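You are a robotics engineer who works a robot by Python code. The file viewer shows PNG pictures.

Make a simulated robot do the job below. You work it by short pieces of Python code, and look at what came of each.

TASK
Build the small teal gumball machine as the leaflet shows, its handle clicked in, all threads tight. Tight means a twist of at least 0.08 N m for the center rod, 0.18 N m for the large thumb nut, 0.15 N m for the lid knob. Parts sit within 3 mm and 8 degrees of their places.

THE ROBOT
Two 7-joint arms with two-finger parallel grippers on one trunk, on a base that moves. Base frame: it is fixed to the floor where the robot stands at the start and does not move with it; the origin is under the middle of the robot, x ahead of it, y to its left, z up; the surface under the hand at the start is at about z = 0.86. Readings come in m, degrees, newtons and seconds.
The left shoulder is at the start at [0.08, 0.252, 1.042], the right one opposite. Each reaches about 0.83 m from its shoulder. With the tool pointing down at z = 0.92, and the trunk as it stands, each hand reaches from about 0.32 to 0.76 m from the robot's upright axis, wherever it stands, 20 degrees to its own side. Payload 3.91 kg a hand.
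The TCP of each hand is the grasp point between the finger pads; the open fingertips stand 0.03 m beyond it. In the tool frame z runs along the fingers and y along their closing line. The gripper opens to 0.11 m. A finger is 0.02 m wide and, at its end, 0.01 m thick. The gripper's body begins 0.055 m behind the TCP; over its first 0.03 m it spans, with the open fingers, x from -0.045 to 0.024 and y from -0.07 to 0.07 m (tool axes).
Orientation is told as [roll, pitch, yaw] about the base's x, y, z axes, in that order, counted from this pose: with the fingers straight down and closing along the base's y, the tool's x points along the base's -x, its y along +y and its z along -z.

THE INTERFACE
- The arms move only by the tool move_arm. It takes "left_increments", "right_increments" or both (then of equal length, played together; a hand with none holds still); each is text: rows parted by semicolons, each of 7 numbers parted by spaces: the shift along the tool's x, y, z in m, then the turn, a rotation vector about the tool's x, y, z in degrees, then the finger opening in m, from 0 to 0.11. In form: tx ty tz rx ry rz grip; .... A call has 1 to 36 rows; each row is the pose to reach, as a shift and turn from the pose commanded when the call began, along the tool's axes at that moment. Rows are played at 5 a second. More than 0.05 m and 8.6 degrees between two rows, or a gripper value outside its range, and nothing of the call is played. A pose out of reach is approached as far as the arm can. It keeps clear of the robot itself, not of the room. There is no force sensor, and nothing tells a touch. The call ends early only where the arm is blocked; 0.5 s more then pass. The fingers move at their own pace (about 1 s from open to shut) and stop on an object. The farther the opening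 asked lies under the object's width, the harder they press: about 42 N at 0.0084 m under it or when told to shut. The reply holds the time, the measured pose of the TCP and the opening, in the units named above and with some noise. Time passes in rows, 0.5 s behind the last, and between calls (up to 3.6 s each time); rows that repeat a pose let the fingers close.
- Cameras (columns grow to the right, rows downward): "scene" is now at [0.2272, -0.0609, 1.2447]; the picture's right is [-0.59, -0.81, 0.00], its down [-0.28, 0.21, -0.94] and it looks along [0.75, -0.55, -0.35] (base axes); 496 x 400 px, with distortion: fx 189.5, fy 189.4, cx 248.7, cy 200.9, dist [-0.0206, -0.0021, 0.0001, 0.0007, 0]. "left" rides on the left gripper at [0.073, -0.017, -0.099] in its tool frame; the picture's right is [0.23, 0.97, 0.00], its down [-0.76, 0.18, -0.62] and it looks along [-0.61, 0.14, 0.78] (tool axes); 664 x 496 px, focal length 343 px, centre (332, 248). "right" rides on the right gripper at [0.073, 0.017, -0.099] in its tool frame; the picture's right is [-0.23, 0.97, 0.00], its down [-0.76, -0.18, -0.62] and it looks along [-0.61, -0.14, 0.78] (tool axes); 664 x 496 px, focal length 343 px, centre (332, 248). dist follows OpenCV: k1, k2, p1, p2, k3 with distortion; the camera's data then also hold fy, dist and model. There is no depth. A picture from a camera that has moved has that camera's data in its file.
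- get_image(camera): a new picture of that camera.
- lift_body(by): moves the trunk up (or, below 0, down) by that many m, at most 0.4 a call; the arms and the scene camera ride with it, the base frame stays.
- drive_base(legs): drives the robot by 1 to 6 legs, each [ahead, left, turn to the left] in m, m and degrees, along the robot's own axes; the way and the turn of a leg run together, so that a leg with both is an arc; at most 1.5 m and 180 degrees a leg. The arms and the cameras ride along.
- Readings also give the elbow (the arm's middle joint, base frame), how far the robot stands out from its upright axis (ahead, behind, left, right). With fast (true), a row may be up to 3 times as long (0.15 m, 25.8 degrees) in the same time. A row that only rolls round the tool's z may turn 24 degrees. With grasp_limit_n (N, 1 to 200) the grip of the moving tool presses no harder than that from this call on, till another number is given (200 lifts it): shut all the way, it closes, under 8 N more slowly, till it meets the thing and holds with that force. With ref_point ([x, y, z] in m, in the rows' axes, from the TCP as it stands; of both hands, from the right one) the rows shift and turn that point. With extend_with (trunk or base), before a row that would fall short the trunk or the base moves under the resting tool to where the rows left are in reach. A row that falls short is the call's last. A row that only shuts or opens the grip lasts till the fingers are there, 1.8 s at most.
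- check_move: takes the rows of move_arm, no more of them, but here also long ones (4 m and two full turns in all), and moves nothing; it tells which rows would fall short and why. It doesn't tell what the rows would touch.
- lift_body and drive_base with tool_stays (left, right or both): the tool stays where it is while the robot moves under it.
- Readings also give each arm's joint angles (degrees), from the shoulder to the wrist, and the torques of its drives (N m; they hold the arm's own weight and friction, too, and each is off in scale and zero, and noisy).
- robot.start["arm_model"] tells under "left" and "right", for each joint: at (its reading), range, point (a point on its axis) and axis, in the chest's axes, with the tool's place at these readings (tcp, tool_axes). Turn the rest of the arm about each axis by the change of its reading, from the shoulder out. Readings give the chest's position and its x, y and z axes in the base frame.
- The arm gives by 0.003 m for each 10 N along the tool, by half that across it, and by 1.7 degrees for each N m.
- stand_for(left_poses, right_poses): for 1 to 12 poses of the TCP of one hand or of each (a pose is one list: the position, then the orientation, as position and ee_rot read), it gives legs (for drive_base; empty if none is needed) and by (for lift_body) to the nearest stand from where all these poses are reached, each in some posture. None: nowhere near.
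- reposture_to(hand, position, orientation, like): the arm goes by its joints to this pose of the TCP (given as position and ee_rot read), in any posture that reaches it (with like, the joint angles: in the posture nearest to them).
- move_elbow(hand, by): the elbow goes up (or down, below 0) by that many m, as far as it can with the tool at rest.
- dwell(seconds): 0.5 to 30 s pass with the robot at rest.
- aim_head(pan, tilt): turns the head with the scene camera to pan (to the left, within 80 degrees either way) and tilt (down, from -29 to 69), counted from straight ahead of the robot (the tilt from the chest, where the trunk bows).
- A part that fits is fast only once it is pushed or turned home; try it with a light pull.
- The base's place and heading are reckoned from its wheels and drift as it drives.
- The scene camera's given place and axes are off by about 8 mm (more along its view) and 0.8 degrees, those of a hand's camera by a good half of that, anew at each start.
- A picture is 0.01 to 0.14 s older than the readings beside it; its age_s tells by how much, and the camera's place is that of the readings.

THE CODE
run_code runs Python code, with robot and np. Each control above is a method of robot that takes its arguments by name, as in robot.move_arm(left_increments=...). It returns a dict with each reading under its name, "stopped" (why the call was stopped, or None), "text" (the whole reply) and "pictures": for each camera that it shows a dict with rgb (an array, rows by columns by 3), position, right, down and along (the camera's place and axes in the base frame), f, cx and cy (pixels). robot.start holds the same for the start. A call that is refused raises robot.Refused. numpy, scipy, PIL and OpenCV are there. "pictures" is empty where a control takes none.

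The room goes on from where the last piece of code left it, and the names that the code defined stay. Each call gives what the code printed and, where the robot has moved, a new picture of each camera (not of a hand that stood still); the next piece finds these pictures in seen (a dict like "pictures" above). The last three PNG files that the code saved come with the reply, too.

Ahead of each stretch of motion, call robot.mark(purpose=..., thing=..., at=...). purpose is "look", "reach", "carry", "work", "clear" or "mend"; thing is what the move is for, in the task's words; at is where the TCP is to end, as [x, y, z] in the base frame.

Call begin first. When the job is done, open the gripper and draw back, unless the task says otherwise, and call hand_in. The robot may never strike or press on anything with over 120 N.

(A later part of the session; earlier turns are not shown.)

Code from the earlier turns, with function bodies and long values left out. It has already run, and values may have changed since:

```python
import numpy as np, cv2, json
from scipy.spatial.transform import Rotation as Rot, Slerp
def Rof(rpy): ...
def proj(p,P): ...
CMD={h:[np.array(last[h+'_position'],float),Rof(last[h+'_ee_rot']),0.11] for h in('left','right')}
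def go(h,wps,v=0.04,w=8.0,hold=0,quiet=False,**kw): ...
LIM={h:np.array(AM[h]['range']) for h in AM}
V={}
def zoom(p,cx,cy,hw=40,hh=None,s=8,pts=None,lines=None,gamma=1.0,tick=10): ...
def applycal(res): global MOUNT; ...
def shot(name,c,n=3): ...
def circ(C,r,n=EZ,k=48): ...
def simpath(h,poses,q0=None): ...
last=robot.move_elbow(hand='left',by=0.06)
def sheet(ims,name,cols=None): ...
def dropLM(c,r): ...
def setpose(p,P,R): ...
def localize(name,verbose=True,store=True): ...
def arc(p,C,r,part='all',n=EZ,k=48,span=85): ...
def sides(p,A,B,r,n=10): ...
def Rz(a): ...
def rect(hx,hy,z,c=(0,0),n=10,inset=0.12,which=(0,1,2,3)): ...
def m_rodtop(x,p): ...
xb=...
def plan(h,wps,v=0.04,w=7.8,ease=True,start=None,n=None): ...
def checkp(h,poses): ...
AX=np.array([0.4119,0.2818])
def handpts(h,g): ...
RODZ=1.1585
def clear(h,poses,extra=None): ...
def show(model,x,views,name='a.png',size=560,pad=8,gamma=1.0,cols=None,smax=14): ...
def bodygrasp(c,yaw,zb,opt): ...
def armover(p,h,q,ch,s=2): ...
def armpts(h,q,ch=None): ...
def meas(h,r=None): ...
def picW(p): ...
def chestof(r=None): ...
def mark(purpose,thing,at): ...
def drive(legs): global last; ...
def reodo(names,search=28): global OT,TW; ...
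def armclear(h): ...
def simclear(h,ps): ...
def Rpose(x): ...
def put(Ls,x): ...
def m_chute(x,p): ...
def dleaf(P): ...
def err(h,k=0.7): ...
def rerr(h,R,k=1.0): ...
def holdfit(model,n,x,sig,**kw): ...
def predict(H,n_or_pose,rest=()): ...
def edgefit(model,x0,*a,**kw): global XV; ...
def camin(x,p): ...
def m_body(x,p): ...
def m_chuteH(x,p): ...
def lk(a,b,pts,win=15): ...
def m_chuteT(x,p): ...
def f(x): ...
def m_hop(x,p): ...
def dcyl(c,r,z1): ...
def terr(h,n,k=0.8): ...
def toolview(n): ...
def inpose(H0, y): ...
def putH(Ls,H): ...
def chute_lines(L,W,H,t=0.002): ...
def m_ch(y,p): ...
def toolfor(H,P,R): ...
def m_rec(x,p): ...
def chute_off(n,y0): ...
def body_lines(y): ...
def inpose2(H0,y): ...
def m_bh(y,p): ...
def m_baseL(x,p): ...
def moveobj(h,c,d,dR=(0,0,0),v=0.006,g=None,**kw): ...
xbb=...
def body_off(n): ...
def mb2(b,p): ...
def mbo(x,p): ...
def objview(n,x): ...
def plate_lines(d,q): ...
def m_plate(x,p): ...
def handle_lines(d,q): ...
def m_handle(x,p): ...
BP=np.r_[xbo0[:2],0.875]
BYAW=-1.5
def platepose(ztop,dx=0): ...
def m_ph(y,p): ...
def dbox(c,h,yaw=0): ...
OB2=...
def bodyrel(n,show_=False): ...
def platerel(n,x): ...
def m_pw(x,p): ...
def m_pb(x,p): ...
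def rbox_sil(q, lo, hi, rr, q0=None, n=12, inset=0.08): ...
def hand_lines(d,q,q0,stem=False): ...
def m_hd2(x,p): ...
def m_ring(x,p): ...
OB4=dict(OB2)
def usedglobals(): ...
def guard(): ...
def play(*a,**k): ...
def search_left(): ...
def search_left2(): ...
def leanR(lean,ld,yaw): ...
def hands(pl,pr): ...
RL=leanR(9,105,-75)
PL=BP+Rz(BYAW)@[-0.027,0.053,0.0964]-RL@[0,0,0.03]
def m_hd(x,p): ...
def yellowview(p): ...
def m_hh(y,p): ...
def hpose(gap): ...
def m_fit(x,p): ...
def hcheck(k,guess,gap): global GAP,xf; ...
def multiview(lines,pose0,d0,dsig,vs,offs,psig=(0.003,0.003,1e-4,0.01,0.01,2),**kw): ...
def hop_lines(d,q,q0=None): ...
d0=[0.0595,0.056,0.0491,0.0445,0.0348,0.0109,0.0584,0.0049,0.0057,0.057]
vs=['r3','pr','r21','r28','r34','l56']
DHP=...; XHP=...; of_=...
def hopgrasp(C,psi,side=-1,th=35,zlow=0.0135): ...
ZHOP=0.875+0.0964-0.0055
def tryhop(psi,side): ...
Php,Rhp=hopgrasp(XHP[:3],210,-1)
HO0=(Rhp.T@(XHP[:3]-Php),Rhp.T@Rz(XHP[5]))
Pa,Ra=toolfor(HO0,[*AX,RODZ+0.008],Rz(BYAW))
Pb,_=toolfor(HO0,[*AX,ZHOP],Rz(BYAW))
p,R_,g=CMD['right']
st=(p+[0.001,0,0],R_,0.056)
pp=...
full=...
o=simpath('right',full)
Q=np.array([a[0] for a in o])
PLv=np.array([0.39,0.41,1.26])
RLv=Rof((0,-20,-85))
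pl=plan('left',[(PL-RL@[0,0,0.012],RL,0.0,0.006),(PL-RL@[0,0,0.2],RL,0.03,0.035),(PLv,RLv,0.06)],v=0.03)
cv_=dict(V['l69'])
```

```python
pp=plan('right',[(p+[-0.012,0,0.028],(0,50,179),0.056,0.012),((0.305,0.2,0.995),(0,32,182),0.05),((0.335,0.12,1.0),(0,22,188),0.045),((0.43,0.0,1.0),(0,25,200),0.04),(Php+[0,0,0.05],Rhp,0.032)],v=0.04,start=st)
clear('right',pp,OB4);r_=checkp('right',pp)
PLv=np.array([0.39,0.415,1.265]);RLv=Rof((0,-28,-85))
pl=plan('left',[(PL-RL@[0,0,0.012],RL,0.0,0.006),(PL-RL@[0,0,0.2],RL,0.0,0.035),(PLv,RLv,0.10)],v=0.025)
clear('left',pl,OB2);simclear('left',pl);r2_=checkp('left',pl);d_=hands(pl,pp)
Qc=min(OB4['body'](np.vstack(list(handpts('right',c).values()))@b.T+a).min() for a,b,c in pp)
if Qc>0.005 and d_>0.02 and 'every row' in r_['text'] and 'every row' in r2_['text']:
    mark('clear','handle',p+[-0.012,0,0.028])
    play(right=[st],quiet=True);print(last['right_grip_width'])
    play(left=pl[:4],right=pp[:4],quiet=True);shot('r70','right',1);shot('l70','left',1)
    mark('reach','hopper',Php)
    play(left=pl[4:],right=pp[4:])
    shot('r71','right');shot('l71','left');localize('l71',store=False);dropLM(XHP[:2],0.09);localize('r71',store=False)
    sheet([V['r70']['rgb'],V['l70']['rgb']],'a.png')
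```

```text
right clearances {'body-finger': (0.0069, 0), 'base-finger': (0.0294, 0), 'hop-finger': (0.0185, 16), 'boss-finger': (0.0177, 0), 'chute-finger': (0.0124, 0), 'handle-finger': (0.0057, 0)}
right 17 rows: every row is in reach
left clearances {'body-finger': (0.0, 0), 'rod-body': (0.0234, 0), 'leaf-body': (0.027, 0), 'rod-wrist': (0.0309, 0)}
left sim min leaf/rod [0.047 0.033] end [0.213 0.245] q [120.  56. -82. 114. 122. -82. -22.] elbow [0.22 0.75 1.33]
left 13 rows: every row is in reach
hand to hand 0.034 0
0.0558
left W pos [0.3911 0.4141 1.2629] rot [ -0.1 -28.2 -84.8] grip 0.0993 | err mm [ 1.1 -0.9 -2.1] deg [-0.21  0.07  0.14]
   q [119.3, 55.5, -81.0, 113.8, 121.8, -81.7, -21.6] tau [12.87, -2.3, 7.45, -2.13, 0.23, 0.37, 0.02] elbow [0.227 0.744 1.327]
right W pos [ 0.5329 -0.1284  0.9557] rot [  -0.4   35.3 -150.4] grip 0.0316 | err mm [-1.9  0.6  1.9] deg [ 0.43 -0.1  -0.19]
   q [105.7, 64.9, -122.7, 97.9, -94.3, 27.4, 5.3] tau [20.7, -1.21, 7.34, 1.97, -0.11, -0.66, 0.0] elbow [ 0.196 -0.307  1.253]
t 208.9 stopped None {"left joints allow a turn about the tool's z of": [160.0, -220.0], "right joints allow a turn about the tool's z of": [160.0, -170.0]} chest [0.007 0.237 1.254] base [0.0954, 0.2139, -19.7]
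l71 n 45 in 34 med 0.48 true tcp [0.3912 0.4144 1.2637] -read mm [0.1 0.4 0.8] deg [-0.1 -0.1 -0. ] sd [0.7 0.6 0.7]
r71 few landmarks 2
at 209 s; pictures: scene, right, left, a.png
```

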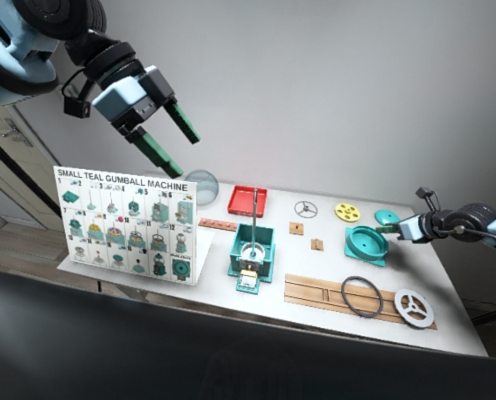

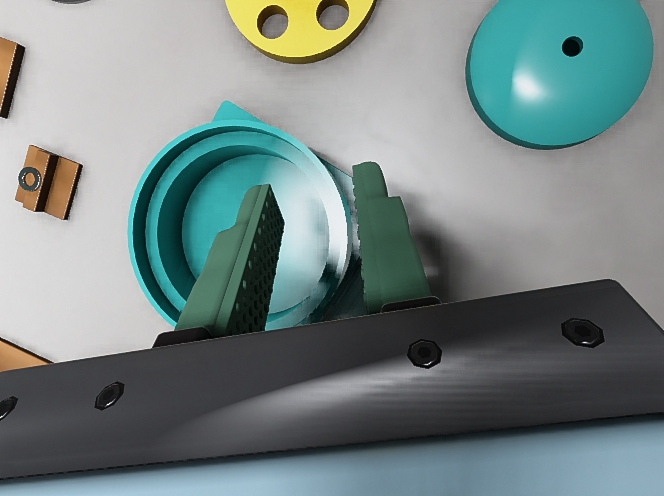

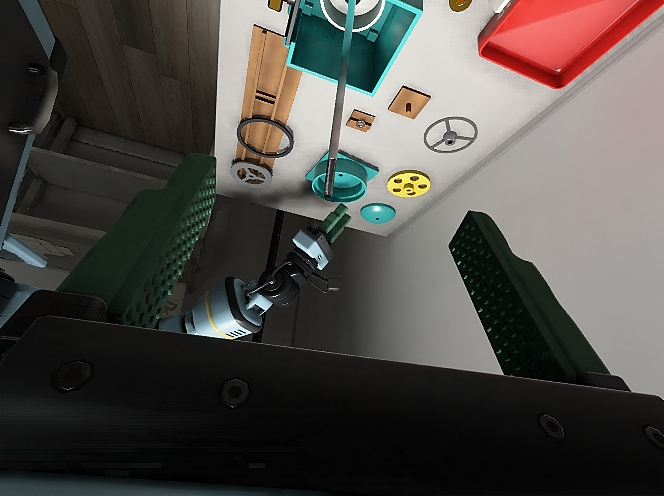

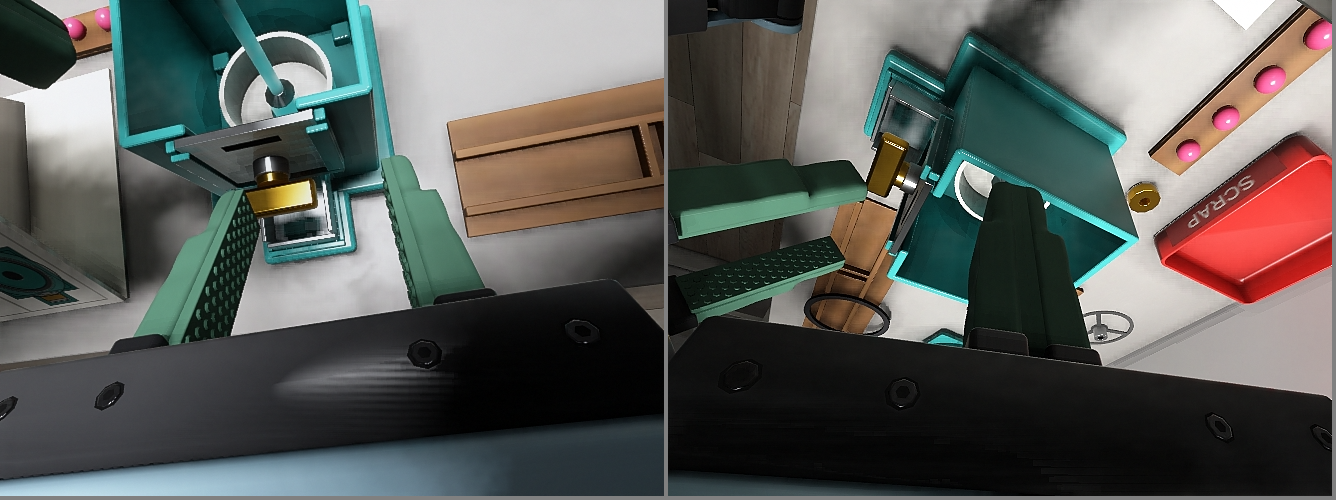

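```python
def m_hp(x,p):return put(hop_lines(DHP,Rpose(x).T@(p['position']-x[:3]),camin(x,p)+0)+rect(DHP[6],DHP[6],DHP[5],n=24,inset=0.02),x)
x71=XHP+[-0.0006,-0.0005,0,0,0,0];x71[3:5]=0
for s in((5,4,3),(2,1.5,1.5)):x71=edgefit(m_hp,x71,['r71'],[0.002,0.002,0.001,0.01,0.01,0.4],search=s)
ims=show(m_hp,x71,['r71'],size=900,name=None)
t=toolview('r71');print('hole in the grasp',proj(t,HO0[0]+HO0[1]@[0,0,0.0109]))
x71l=edgefit(m_hp,x71,['l71'],[0.002,0.002,0.0003,0.01,0.01,1]);ims+=show(m_hp,x71l,['l71'],size=700,name=None);sheet(ims,'a.png')
```

```text
fit [  0.5148  -0.0803   0.8609   0.0005   0.0008 -13.2289] +- [0.0001 0.0001 0.0001 0.01   0.01   0.1241] n 141 / 265 med 0.15
fit [  0.5148  -0.0805   0.8611   0.0004   0.0011 -12.9735] +- [0.0001 0.0001 0.0001 0.01   0.01   0.1358] n 130 / 253 med 0.13
hole in the grasp [[212.6681 235.6064]]
fit [  0.5165  -0.0792   0.8611   0.0002   0.0014 -13.3244] +- [0.0002 0.0004 0.0003 0.01   0.01   0.3174] n 254 / 299 med 0.24
at 209 s; pictures: a.png
```

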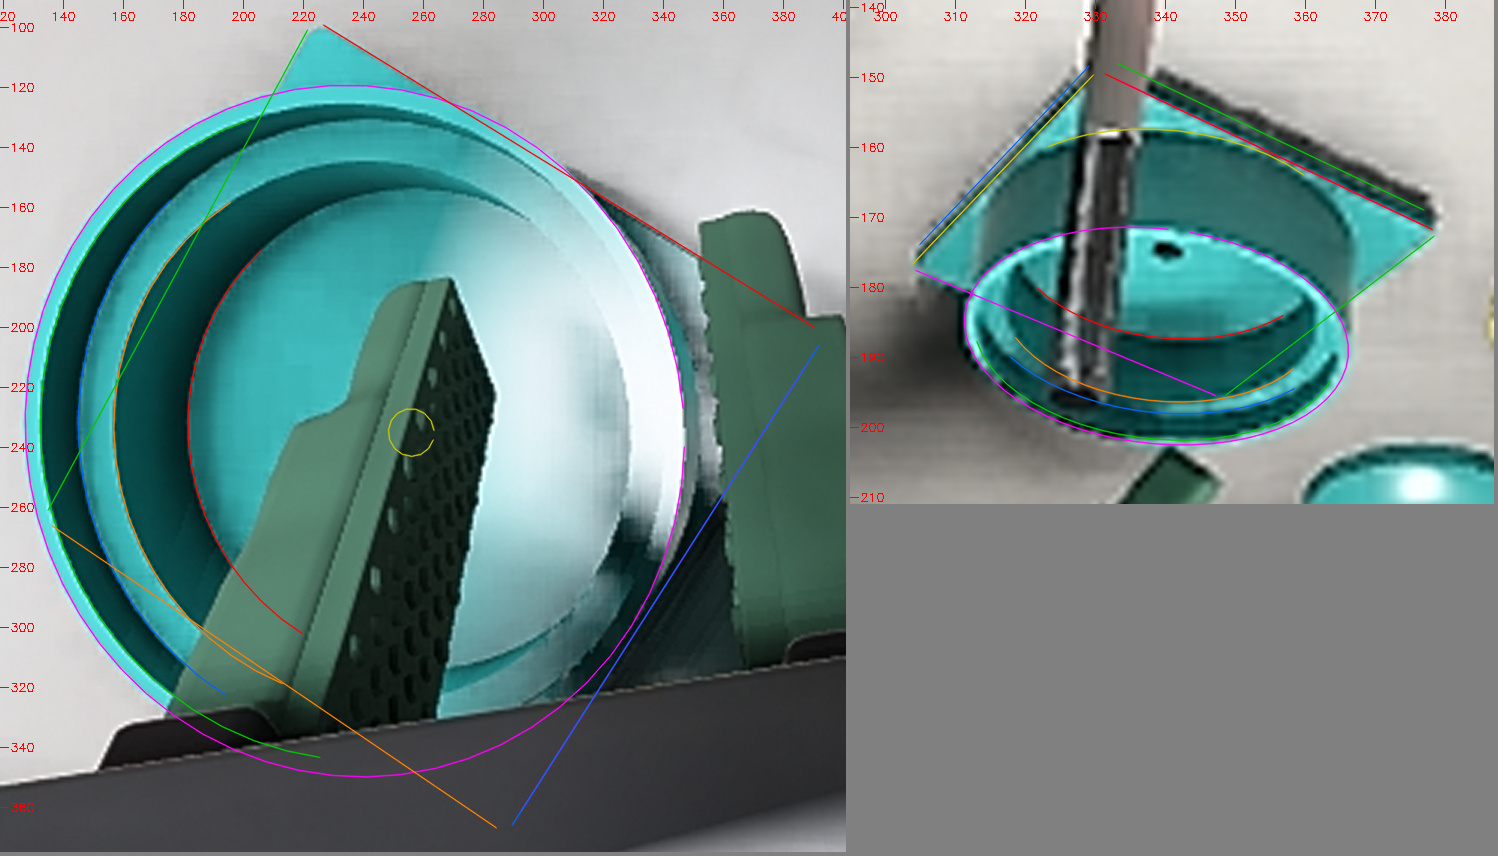

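```python
Pt=Php+[-0.0004,-0.0014,0.0]
go('right',[(Pt+[0,0,0.012],Rhp,0.028,0.02),(Pt,Rhp,0.026,0.006)])
shot('r72','right')
def holdfit6(lines,H,n,sig=(0.002,0.002,0.001,1,1,1),y0=None,search=((5,4,3),(2,1.5,1.5)),size=900,name='a.png',usemask=True):
    # pose of a held thing in the tool frame; y = shift and turn in the thing's own axes
    def Hof(y):return H[0]+H[1]@y[:3],H[1]@Rot.from_rotvec(y[3:6],degrees=True).as_matrix()
    def m(y,p):G=Hof(y);return putH(lines(G[1].T@(p['position']-G[0]),H[1].T@(p['position']-H[0])),G)
    t=[toolview(k) for k in np.atleast_1d(n)];y=np.zeros(6) if y0 is None else np.array(y0,float)
    for s in search:y=edgefit(m,y,t,sig,search=s,usemask=usemask,verbose=s is search[-1])
    G=Hof(y);print('shift in tool mm',((G[0]-H[0])*1e3).round(1),'turn in tool deg',(H[1]@y[3:6]).round(2))
    if name:show(m,y,t,size=size,name=name)
    return G
hopL=lambda q,q0:hop_lines(DHP,q,q0)+rect(DHP[6],DHP[6],DHP[5],n=24,inset=0.02)
G=holdfit6(hopL,HO0,'r72',sig=(0.002,0.002,0.002,0.3,0.3,0.5))
```

```text
right W pos [ 0.5345 -0.1297  0.906 ] rot [  -0.3   35.4 -150.5] grip 0.0259 | err mm [0.1 0.7 2.2] deg [ 0.41 -0.23 -0.34]
   q [98.8, 61.7, -122.8, 93.0, -95.9, 21.1, 5.3] tau [20.45, 0.21, 7.17, 2.17, -0.1, -0.79, -0.02] elbow [ 0.208 -0.297  1.233]
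t 211.0 stopped None {"right joints allow a turn about the tool's z of": [170.0, -180.0]} chest [0.007 0.237 1.254] base [0.0954, 0.2139, -19.7]
fit [-0.0015 -0.0011 -0.002  -0.4555  0.0863 -0.2296] +- [0.0001 0.0001 0.0001 0.1012 0.1207 0.2389] n 130 / 265 med 0.15
shift in tool mm [-2.6 -0.2  0.5] turn in tool deg [-0.35 -0.38  0.03]
at 211 s; pictures: scene, right, a.png
```

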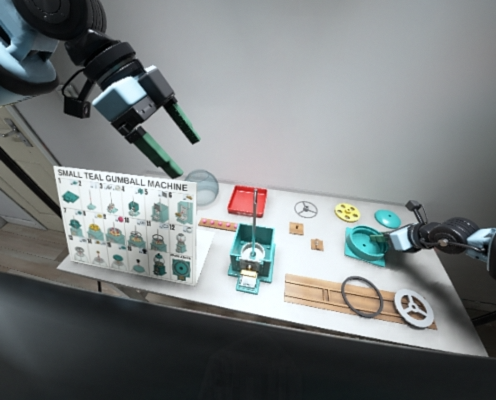

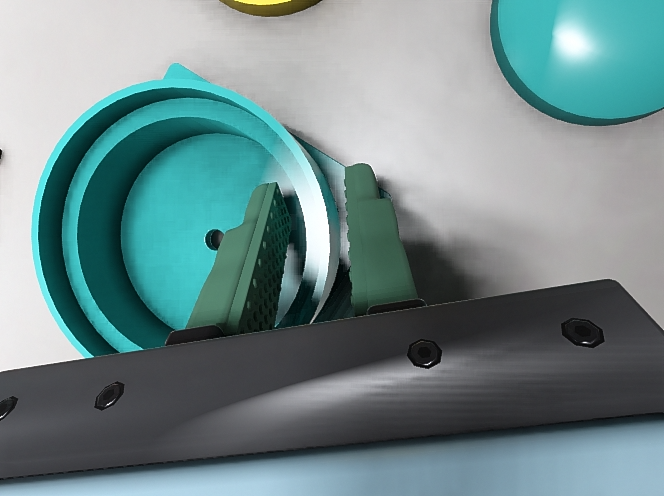

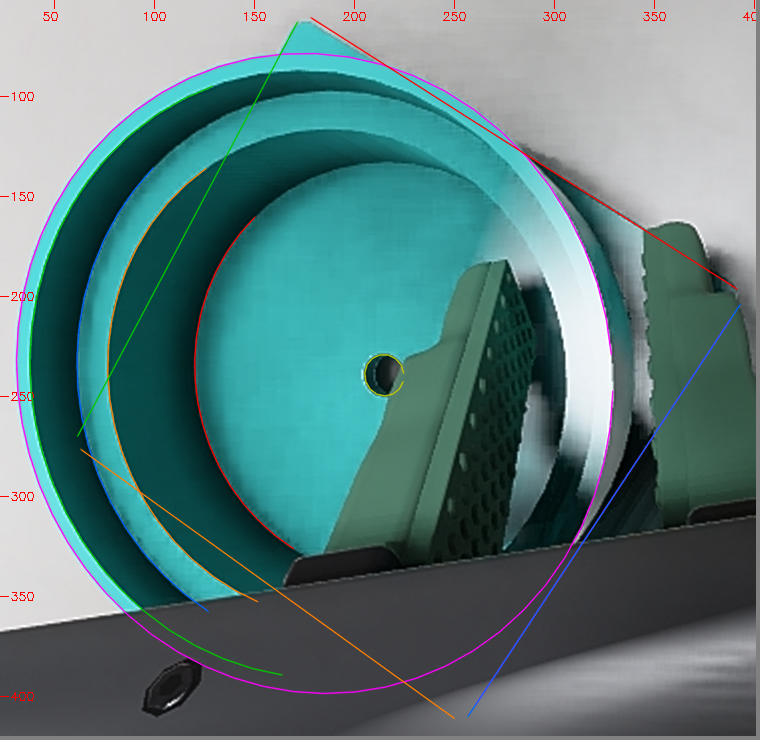

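```python
p,R,g=CMD['right'];p2=p+0.75*Rz(XHP[5])@[-0.0015,-0.0011,-0.002]
play(right=[((p+p2)/2,R,0.022),(p2,R,0.019),(p2,R,0.018),(p2,R,0.0)],grasp_limit_n=60)
shot('r73','right');G=holdfit6(hopL,HO0,'r73',sig=(0.002,0.002,0.002,1,1,2))
```

```text
right W pos [ 0.5324 -0.1308  0.9041] rot [  -0.3   35.4 -150.3] grip 0.0115 | err mm [-0.8  0.1  1.8] deg [ 0.41 -0.22 -0.14]
   q [98.5, 61.9, -122.8, 93.1, -96.1, 20.9, 5.3] tau [20.94, -0.01, 6.53, 2.04, 0.05, -0.64, -0.02] elbow [ 0.207 -0.299  1.232]
t 212.2 stopped None {"right joints allow a turn about the tool's z of": [170.0, -180.0]} chest [0.007 0.237 1.254] base [0.0955, 0.2139, -19.7]
fit [-0.0001  0.0006 -0.0002 -0.4699  0.3007  0.5055] +- [0.     0.0001 0.0001 0.1091 0.1098 0.0972] n 151 / 265 med 0.14
shift in tool mm [ 0.2 -0.5  0.4] turn in tool deg [ 0.18 -0.54 -0.49]
at 212 s; pictures: scene, right, a.png
```

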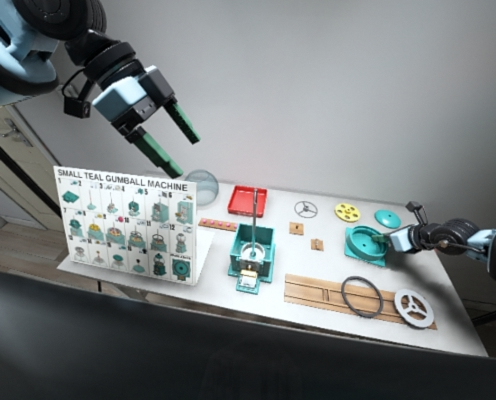

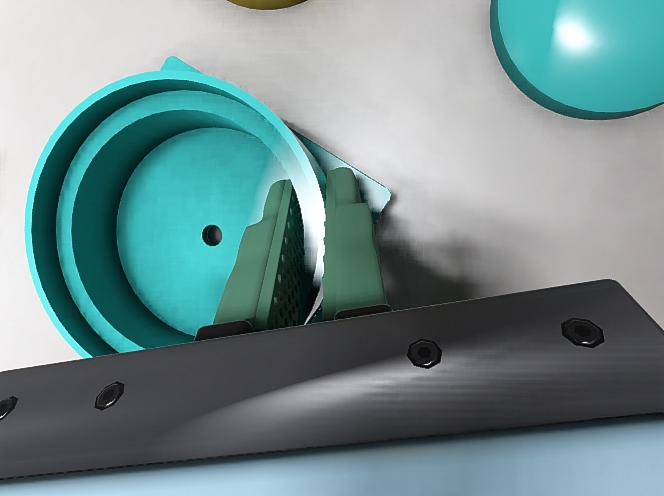

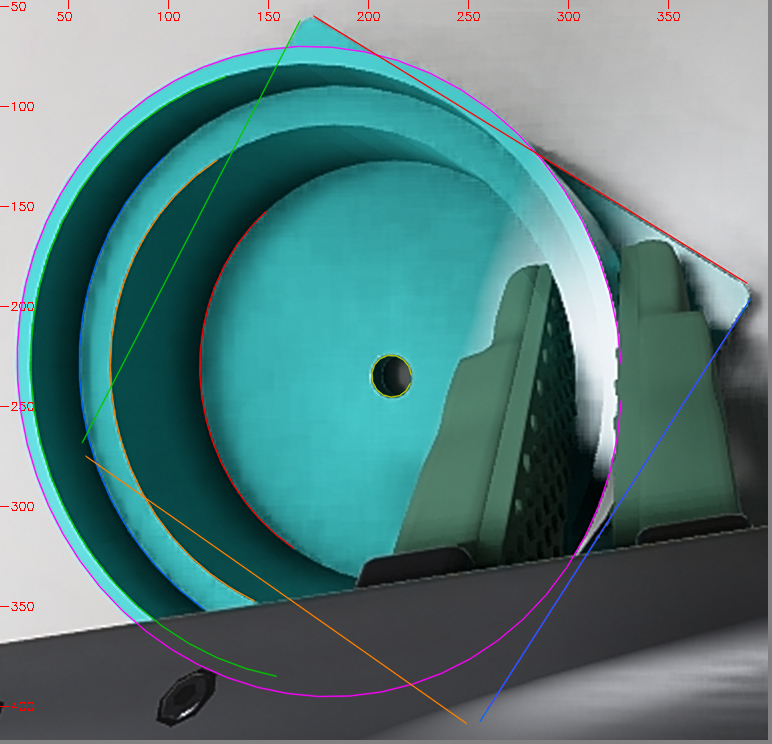

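```python
HO=G
Pa,Ra=toolfor(HO,[*AX,RODZ+0.006],Rz(BYAW));p,R,g=CMD['right']
pp=plan('right',[(p+[0,0,0.012],None,None,0.008),(p+[-0.005,0.01,0.1],None,None,0.03),(Pa+[0.035,-0.17,0.012],Ra,None),(Pa+[0.003,-0.02,0.008],Ra,None,0.03),(Pa,Ra,None,0.01)],v=0.035)
r_=checkp('right',pp);hands([tuple(CMD['left'])],[(a,b,0.012) for a,b,c in pp])
mark('carry','hopper',toolfor(HO,[*AX,ZHOP],Rz(BYAW))[0])
play(right=pp[:4],quiet=True);shot('r74','right',2);G=holdfit6(hopL,HO,'r74',sig=(0.002,0.002,0.002,1,1,2),name=None)
if np.linalg.norm(G[0]-HO[0])<0.002 and 'every row' in r_['text']:
    play(right=pp[4:]);shot('r75','right');shot('l75','left');localize('r75',store=False);localize('l75',store=False)
    G=holdfit6(hopL,HO,'r75',sig=(0.002,0.002,0.002,1,1,2),name='b.png');sheet([V['l75']['rgb']],'a.png')
```

```text
right 22 rows: every row is in reach
hand to hand 0.125 21
fit [-0.      0.0001 -0.0001  0.0346  0.0099 -0.066 ] +- [0.     0.0001 0.0001 0.1118 0.1093 0.1156] n 148 / 265 med 0.17
shift in tool mm [-0.  -0.   0.1] turn in tool deg [-0.01  0.02  0.07]
right W pos [0.4389 0.2352 1.2103] rot [  -0.2   36.  -139. ] grip 0.0115 | err mm [ 0.  -0.5  2. ] deg [ 0.32 -0.33 -0.34]
   q [132.6, 26.8, -104.4, 116.6, -92.2, 54.3, 54.3] tau [22.4, 1.53, 7.45, -1.72, -0.49, -0.69, 0.0] elbow [ 0.294 -0.138  1.409]
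t 217.3 stopped None {"right joints allow a turn about the tool's z of": [120.0, -220.0]} chest [0.009 0.237 1.254] base [0.0955, 0.2139, -19.7]
r75 n 50 in 36 med 0.6 true tcp [0.4383 0.2356 1.2112] -read mm [-0.6  0.4  0.9] deg [0.03 0.03 0.17] sd [0.5 0.6 0.3]
l75 n 32 in 26 med 0.45 true tcp [0.3913 0.4147 1.2636] -read mm [0.1 0.3 0.8] deg [-0.12 -0.06  0.03] sd [0.6 0.6 0.7]
fit [ 0.0001 -0.0001  0.     -0.0094 -0.0373 -0.1292] +- [0.     0.0001 0.0001 0.1165 0.1118 0.1016] n 147 / 265 med 0.18
shift in tool mm [ 0.   0.1 -0. ] turn in tool deg [-0.1   0.02  0.09]
at 217 s; pictures: scene, right, b.png, a.png
```

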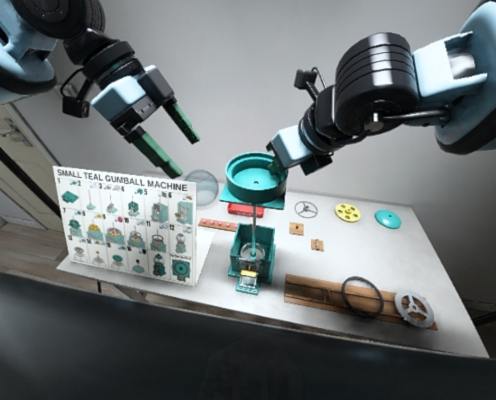

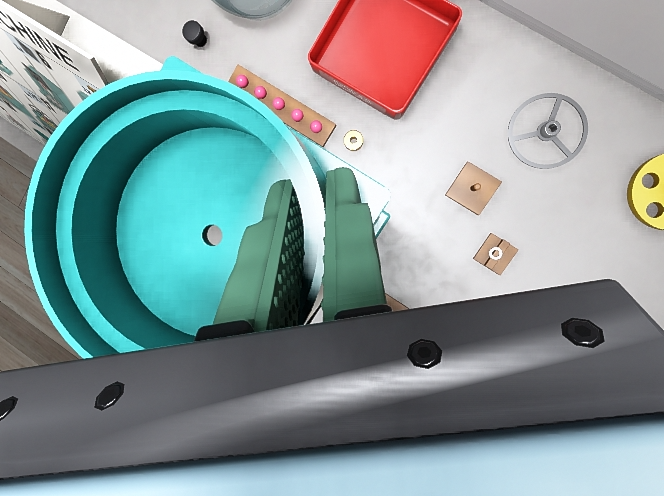

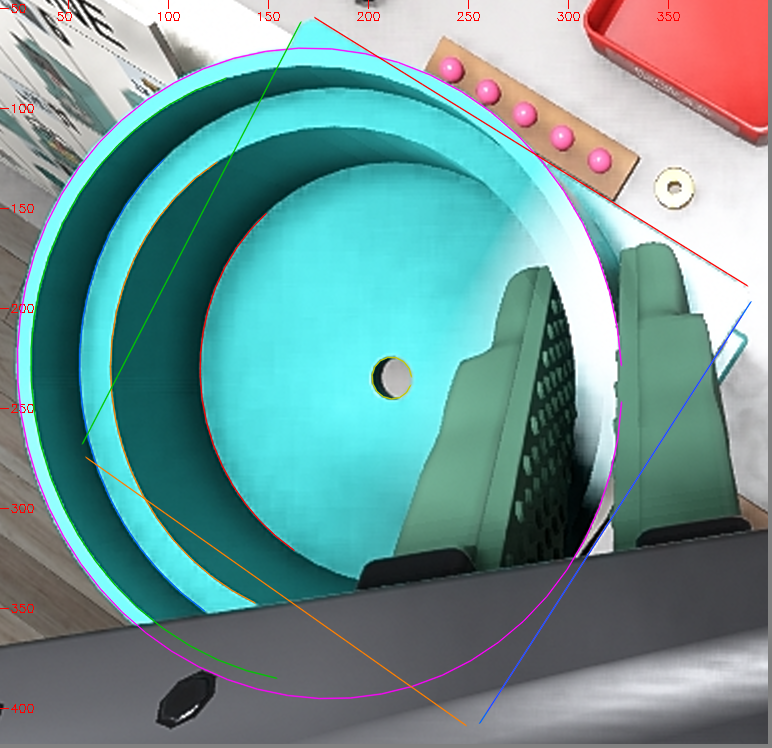

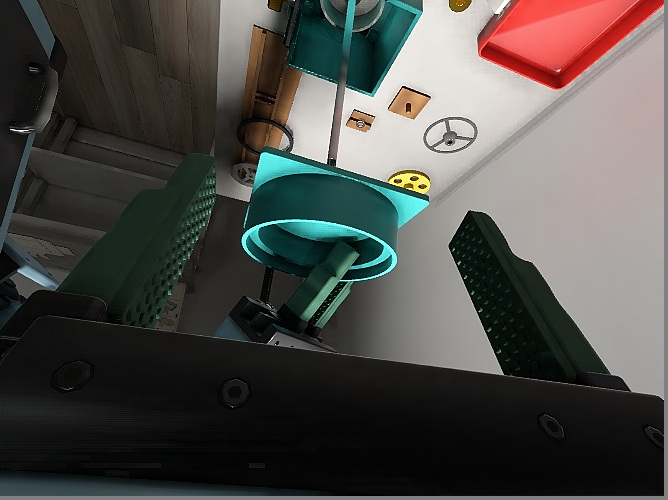

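```python
HO=G
xr=edgefit(m_rodtop,np.array([*AX,RODZ,0.004]),['l71'],[0.002,0.0005,0.0005,0.0002]);ims=show(m_rodtop,xr,['l71'],name=None,size=500)
def m_rodline(x,p):return sides(p,[x[0],x[1],1.12],[x[2],x[3],0.98],0.004,30)
xl=edgefit(m_rodline,np.r_[AX,AX],['l71'],[0.002,0.0003,0.002,0.0003])
xb71=bodyrel('l71')
def hopstate(k):
    xp=predict(HO,'r%d'%k);print('right says',xp,'hole-AX mm',((xp[:2]-AX)*1e3).round(1),'plate underside over rod top',round((xp[2]+0.0055-RODZ)*1e3,1))
    xq=xp.copy()
    for s in((4,3),(2,1.5,1.5)):xq=edgefit(m_hp,xq,['l%d'%k],[0.002,0.001,0.001,0.2,0.2,0.5],search=s,verbose=False)
    print('left says ',xq,'hole-AX mm',((xq[:2]-AX)*1e3).round(1));return xp,xq
xp,xq=hopstate(75);ims+=show(m_hp,xq,['l75'],name=None,size=900);sheet(ims,'a.png')
```

```text
fit [0.4129 0.2823 1.1577 0.0034] +- [0.0002 0.0004 0.0003 0.0001] n 39 / 42 med 0.3
fit [0.4122 0.2818 0.4121 0.2818] +- [0.0002 0.0003 0.0002 0.0003] n 52 / 60 med 0.2
fit [ 0.4099  0.2845  0.8747  0.0002  0.     -1.804   0.0538  0.0006  0.0964] +- [0.0003 0.0006 0.0007 0.01   0.01   0.2067 0.0003 0.0002 0.    ] n 66 / 96 med 0.3
right says [ 0.4118  0.282   1.1676  0.3435 -0.3376 -1.8006] hole-AX mm [-0.1  0.2] plate underside over rod top 14.6
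left says  [ 0.4125  0.2803  1.1676  0.1453 -0.441  -1.7615] hole-AX mm [ 0.6 -1.5]
at 217 s; pictures: a.png
```

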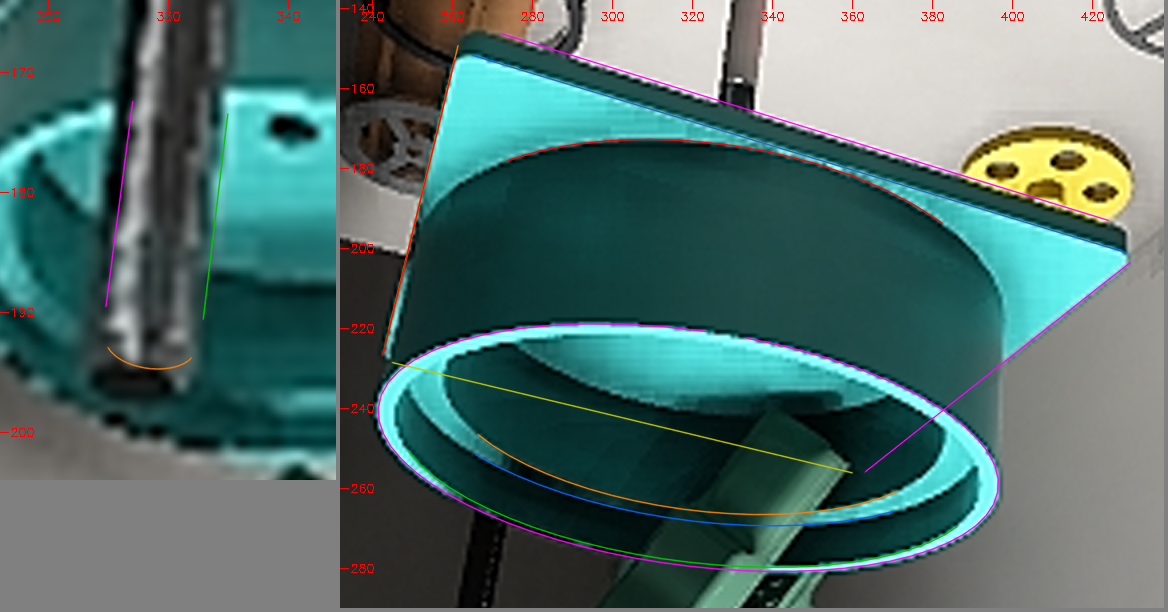

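```python
moveobj('right',xp[:3],[-0.0001,-0.0001,-0.0120],dR=(-0.25,0.3,0.25),v=0.004)
shot('r76','right');shot('l76','left');localize('r76',store=False);localize('l76',store=False)
xp,xq=hopstate(76)
def holeview(n,xp,zt,zb,rh,hw=20,s=20,name='a.png',gamma=0.7):
    p=V[n];R=Rpose(xp);c=lambda z:xp[:3]+R[:,2]*z;u,v=proj(p,c(zt))[0]
    L=[proj(p,circ(c(zt),rh)),proj(p,circ(c(zb),rh)),proj(p,circ([*AX,RODZ],0.004))]
    ims=[zoom(p,u,v,hw,hw,s,lines=L,gamma=gamma),zoom(p,u,v,hw,hw,s,gamma=gamma)]
    if name:sheet(ims,name)
    return ims
holeview('r76',xp,0.0109,0.0055,0.0048);
```

```text
right W pos [0.4401 0.2348 1.1979] rot [  -0.4   35.5 -139. ] grip 0.0115 | err mm [ 0.9 -1.   1.6] deg [ 0.36 -0.15 -0.47]
   q [131.4, 26.4, -105.2, 116.7, -93.7, 53.8, 55.1] tau [22.96, 0.46, 7.84, -1.72, -0.48, -0.71, 0.06] elbow [ 0.3   -0.136  1.406]
t 218.5 stopped None {"right joints allow a turn about the tool's z of": [120.0, -220.0]} chest [0.009 0.236 1.254] base [0.0954, 0.2139, -19.7]
r76 n 49 in 36 med 0.51 true tcp [0.4397 0.2359 1.199 ] -read mm [-0.4  1.   1.1] deg [ 0.07 -0.02  0.14] sd [0.5 0.6 0.3]
l76 n 19 in 17 med 0.46 true tcp [0.3914 0.4144 1.2635] -read mm [0.2 0.3 0.7] deg [-0.07 -0.06  0.02] sd [0.7 0.7 0.7]
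right says [ 0.4127  0.2821  1.1555  0.1717  0.099  -1.7129] hole-AX mm [0.8 0.3] plate underside over rod top 2.5
left says  [ 0.4133  0.2809  1.155  -0.068  -0.07   -1.7114] hole-AX mm [ 1.4 -0.9]
at 219 s; pictures: scene, right, a.png
```

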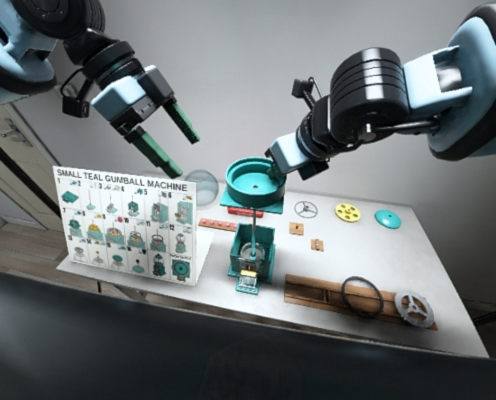

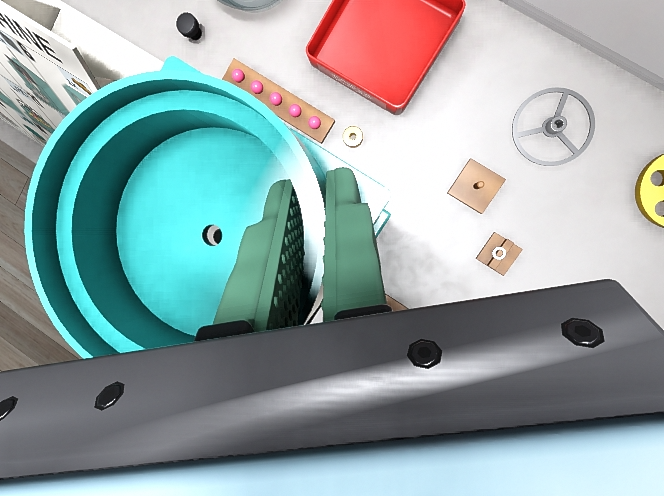

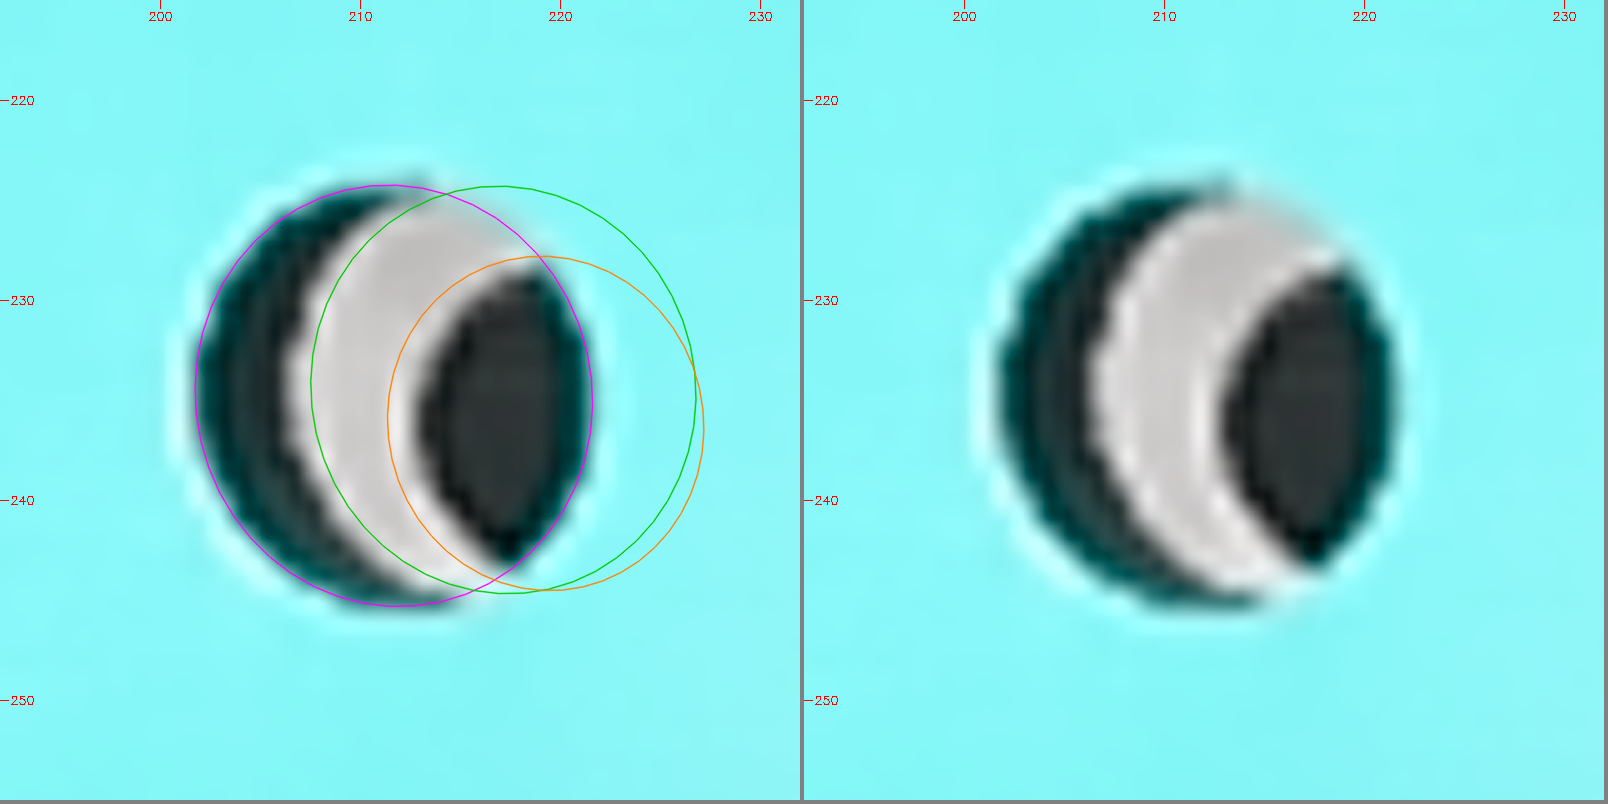

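```python
p,R,g=CMD['right']
go('right',[(p+[-0.0006,-0.0002,-0.0012],None,None,0.001),(p+[-0.0006,-0.0002,-0.0058],None,None,0.0018)])
shot('r77','right');shot('l77','left');localize('r77',store=False);localize('l77',store=False,verbose=False)
xp,xq=hopstate(77);holeview('r77',xp,0.0109,0.0055,0.0048);
```

```text
right W pos [0.4385 0.2358 1.1954] rot [  -0.4   35.5 -139.1] grip 0.0115 | err mm [-0.2  0.2  4.9] deg [ 0.36 -0.15 -0.57]
   q [131.0, 26.4, -105.5, 117.1, -94.6, 53.5, 55.8] tau [23.04, 0.7, 7.62, -1.39, -0.52, -0.7, 0.08] elbow [ 0.301 -0.142  1.405]
t 219.6 stopped None {"right joints allow a turn about the tool's z of": [120.0, -220.0]} chest [0.009 0.236 1.254] base [0.0954, 0.2139, -19.7]
r77 n 49 in 38 med 0.56 true tcp [0.4387 0.2361 1.1941] -read mm [ 0.2  0.2 -1.3] deg [ 0.02 -0.05  0.17] sd [0.5 0.5 0.2]
right says [ 0.4118  0.2823  1.1506  0.1292  0.0645 -1.7776] hole-AX mm [-0.1  0.5] plate underside over rod top -2.4
left says  [ 0.4131  0.2806  1.1501 -0.0585  0.0178 -1.7556] hole-AX mm [ 1.2 -1.2]
at 220 s; pictures: scene, right, a.png
```

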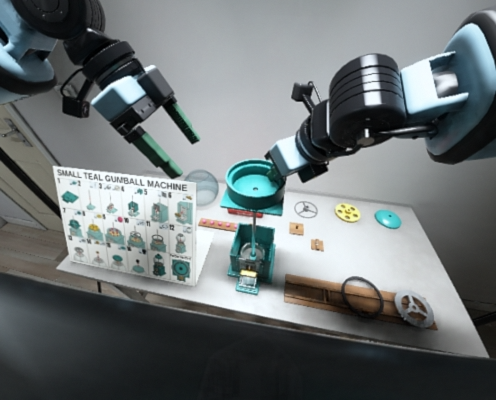

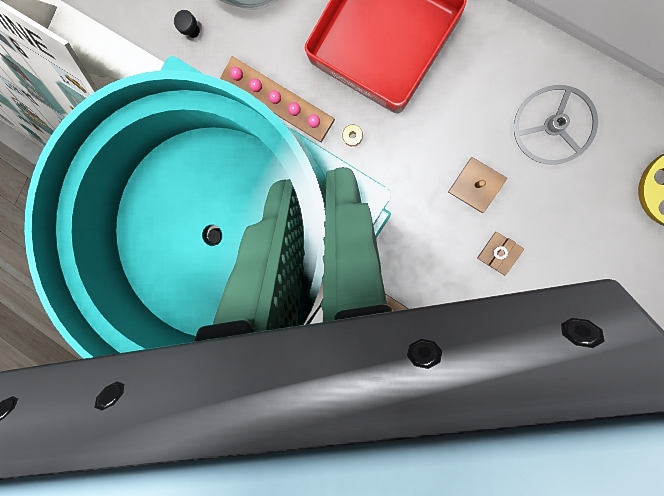

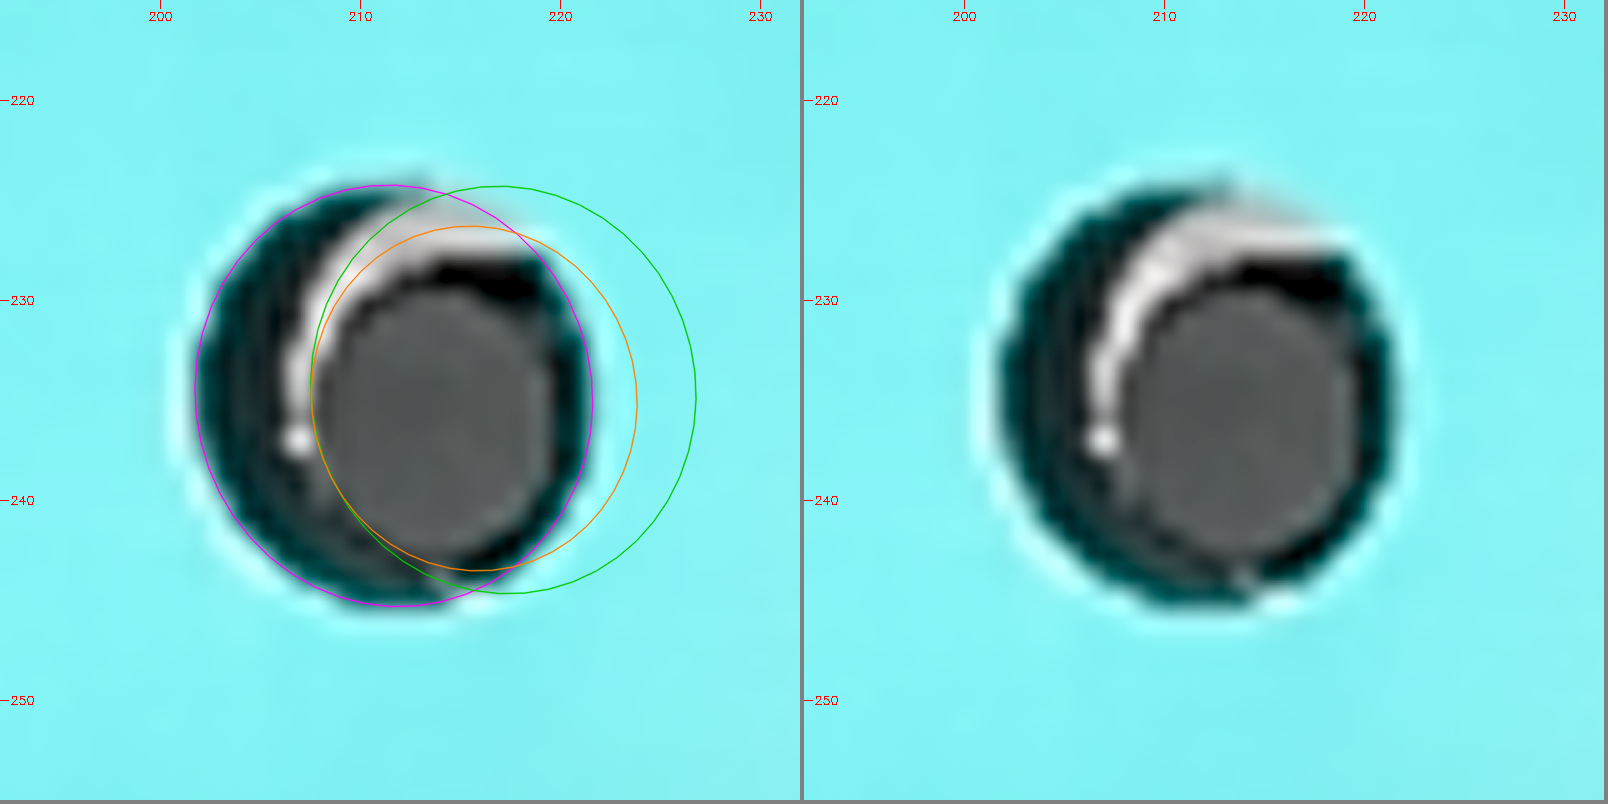

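```python
p,R,g=CMD['right'];A=Rz(0.25);c=xp[:3];sh=(A-np.eye(3))@(meas('right')[0]-c)+[-0.0004,-0.0002,0]
dz=(0.9714+0.005)-xp[2]
pp=plan('right',[(p+sh*0.5+[0,0,-0.008],None,None,0.004),(p+sh+[0,0,-0.035],A@R,None,0.012),(p+sh+[0,0,dz+0.012],A@R,None,0.022),(p+sh+[0,0,dz],A@R,None,0.006)])
clear('right',[(a,b,0.012) for a,b,c_ in pp]);simclear('right',pp)
play(right=pp)
shot('r78','right');shot('l78','left');localize('r78',store=False);localize('l78',store=False)
G=holdfit6(hopL,HO,'r78',sig=(0.002,0.002,0.002,1,1,2),name=None);print(predict(G,'r78'))
sheet([zoom(V['l78'],350,55,100,60,6)],'a.png')
```

```text
right clearances {'rod-finger': (0.0241, 4), 'rod-body': (0.0193, 13)}
right sim min leaf/rod [0.204 0.05 ] end [0.204 0.05 ] q [ 112.   22. -117.  118. -128.   48.   73.] elbow [ 0.34 -0.12  1.3 ]
right W pos [0.438  0.2341 1.0198] rot [  -0.1   35.4 -138.2] grip 0.0113 | err mm [-0.5 -1.5  3.4] deg [ 0.12 -0.23 -0.1 ]
   q [112.2, 22.7, -117.3, 118.2, -127.5, 47.4, 72.5] tau [25.71, 0.36, 8.08, 1.25, -0.56, -0.63, 0.06] elbow [ 0.342 -0.118  1.302]
t 222.8 stopped None {"right joints allow a turn about the tool's z of": [170.0, -290.0]} chest [0.009 0.238 1.254] base [0.0954, 0.2139, -19.7]
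r78 n 23 in 14 med 0.79 true tcp [0.4385 0.2353 1.02  ] -read mm [0.5 1.2 0.2] deg [ 0.07 -0.04  0.19] sd [0.4 0.5 0.3]
l78 n 35 in 30 med 0.34 true tcp [0.391  0.4144 1.2639] -read mm [0.1 0.5 0.9] deg [-0.11 -0.09  0.  ] sd [0.7 0.6 0.7]
fit [ 0.0017  0.0014 -0.0029  1.0624 -1.6503  1.5486] +- [0.0001 0.0001 0.0001 0.1342 0.1291 0.1468] n 129 / 265 med 0.19
shift in tool mm [0.1 0.2 3.6] turn in tool deg [ 0.62  1.93 -1.47]
[ 0.4128  0.2824  0.9733  0.9799 -1.6616  0.5099]
at 223 s; pictures: scene, right, a.png
```

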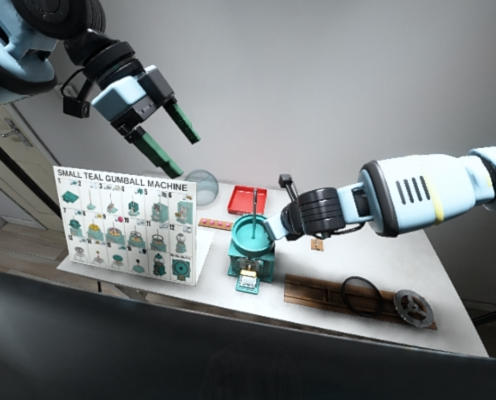

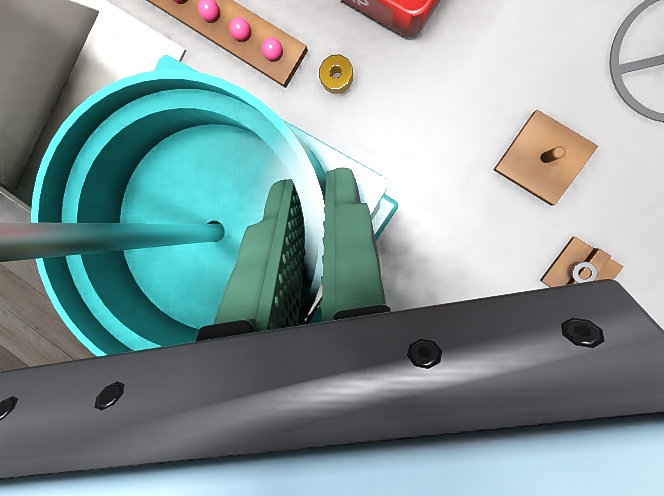

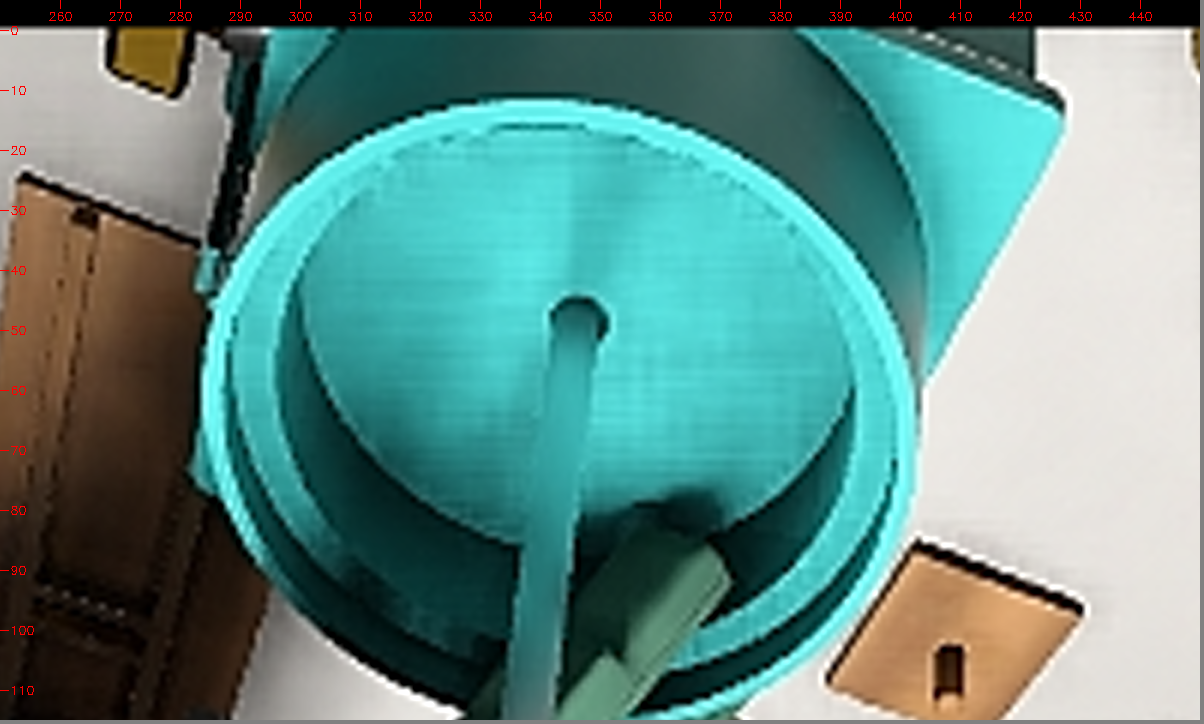

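```python
G=holdfit6(hopL,G,'r78',sig=(0.002,0.002,0.002,1,1,2),name='b.png');xp=predict(G,'r78');print(xp)
xq=xp.copy()
for s in((4,3),(2,1.5,1.5)):xq=edgefit(m_hp,xq,['l78'],[0.002,0.002,0.002,1,1,1.5],search=s)
def m_rl(x,p):return sides(p,[x[0],x[1],1.12],[x[2],x[3],0.99],0.004,30)
xl=edgefit(m_rl,np.r_[AX,AX],['l78','r78'],[0.002,0.002,0.002,0.002])
s78=shot('s78','scene')
ims=show(m_hp,xq,['l78'],name=None,size=800)+[zoom(V['r78'],365,185,50,60,6,lines=[proj(V['r78'],L) for L in put(rect(0.0542,0.0542,0.0964,inset=0),np.r_[BP,0,0,BYAW])]),zoom(s78,253,255,40,45,8)]
sheet(ims,'a.png');print(xb,xbb)
```

```text
fit [-0.      0.0001 -0.0001 -0.0704  0.0743  0.0194] +- [0.0001 0.0001 0.0001 0.127  0.1266 0.1466] n 129 / 265 med 0.17
shift in tool mm [-0.  -0.1  0.1] turn in tool deg [ 0.01 -0.1  -0.02]
[ 0.4127  0.2824  0.9733  0.9088 -1.588   0.529 ]
fit [ 0.4132  0.2815  0.9734  0.7376 -1.5537  1.4785] +- [0.0001 0.0003 0.0004 0.1422 0.1519 0.1606] n 190 / 290 med 0.24
fit [ 0.4132  0.2813  0.9731  0.7256 -1.5136  1.2946] +- [0.0001 0.0003 0.0004 0.1483 0.1598 0.1751] n 168 / 290 med 0.13
fit [0.4128 0.2802 0.4123 0.2812] +- [0.0003 0.0004 0.0003 0.0004] n 84 / 120 med 0.24
[ 0.4119  0.2818 -1.7826  0.0433  0.0048  0.8742  0.8828  0.0657] [ 0.4118  0.2816 -1.7032  0.0434  0.0055  0.8754  0.8812  0.0653]
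at 223 s; pictures: b.png, a.png
```

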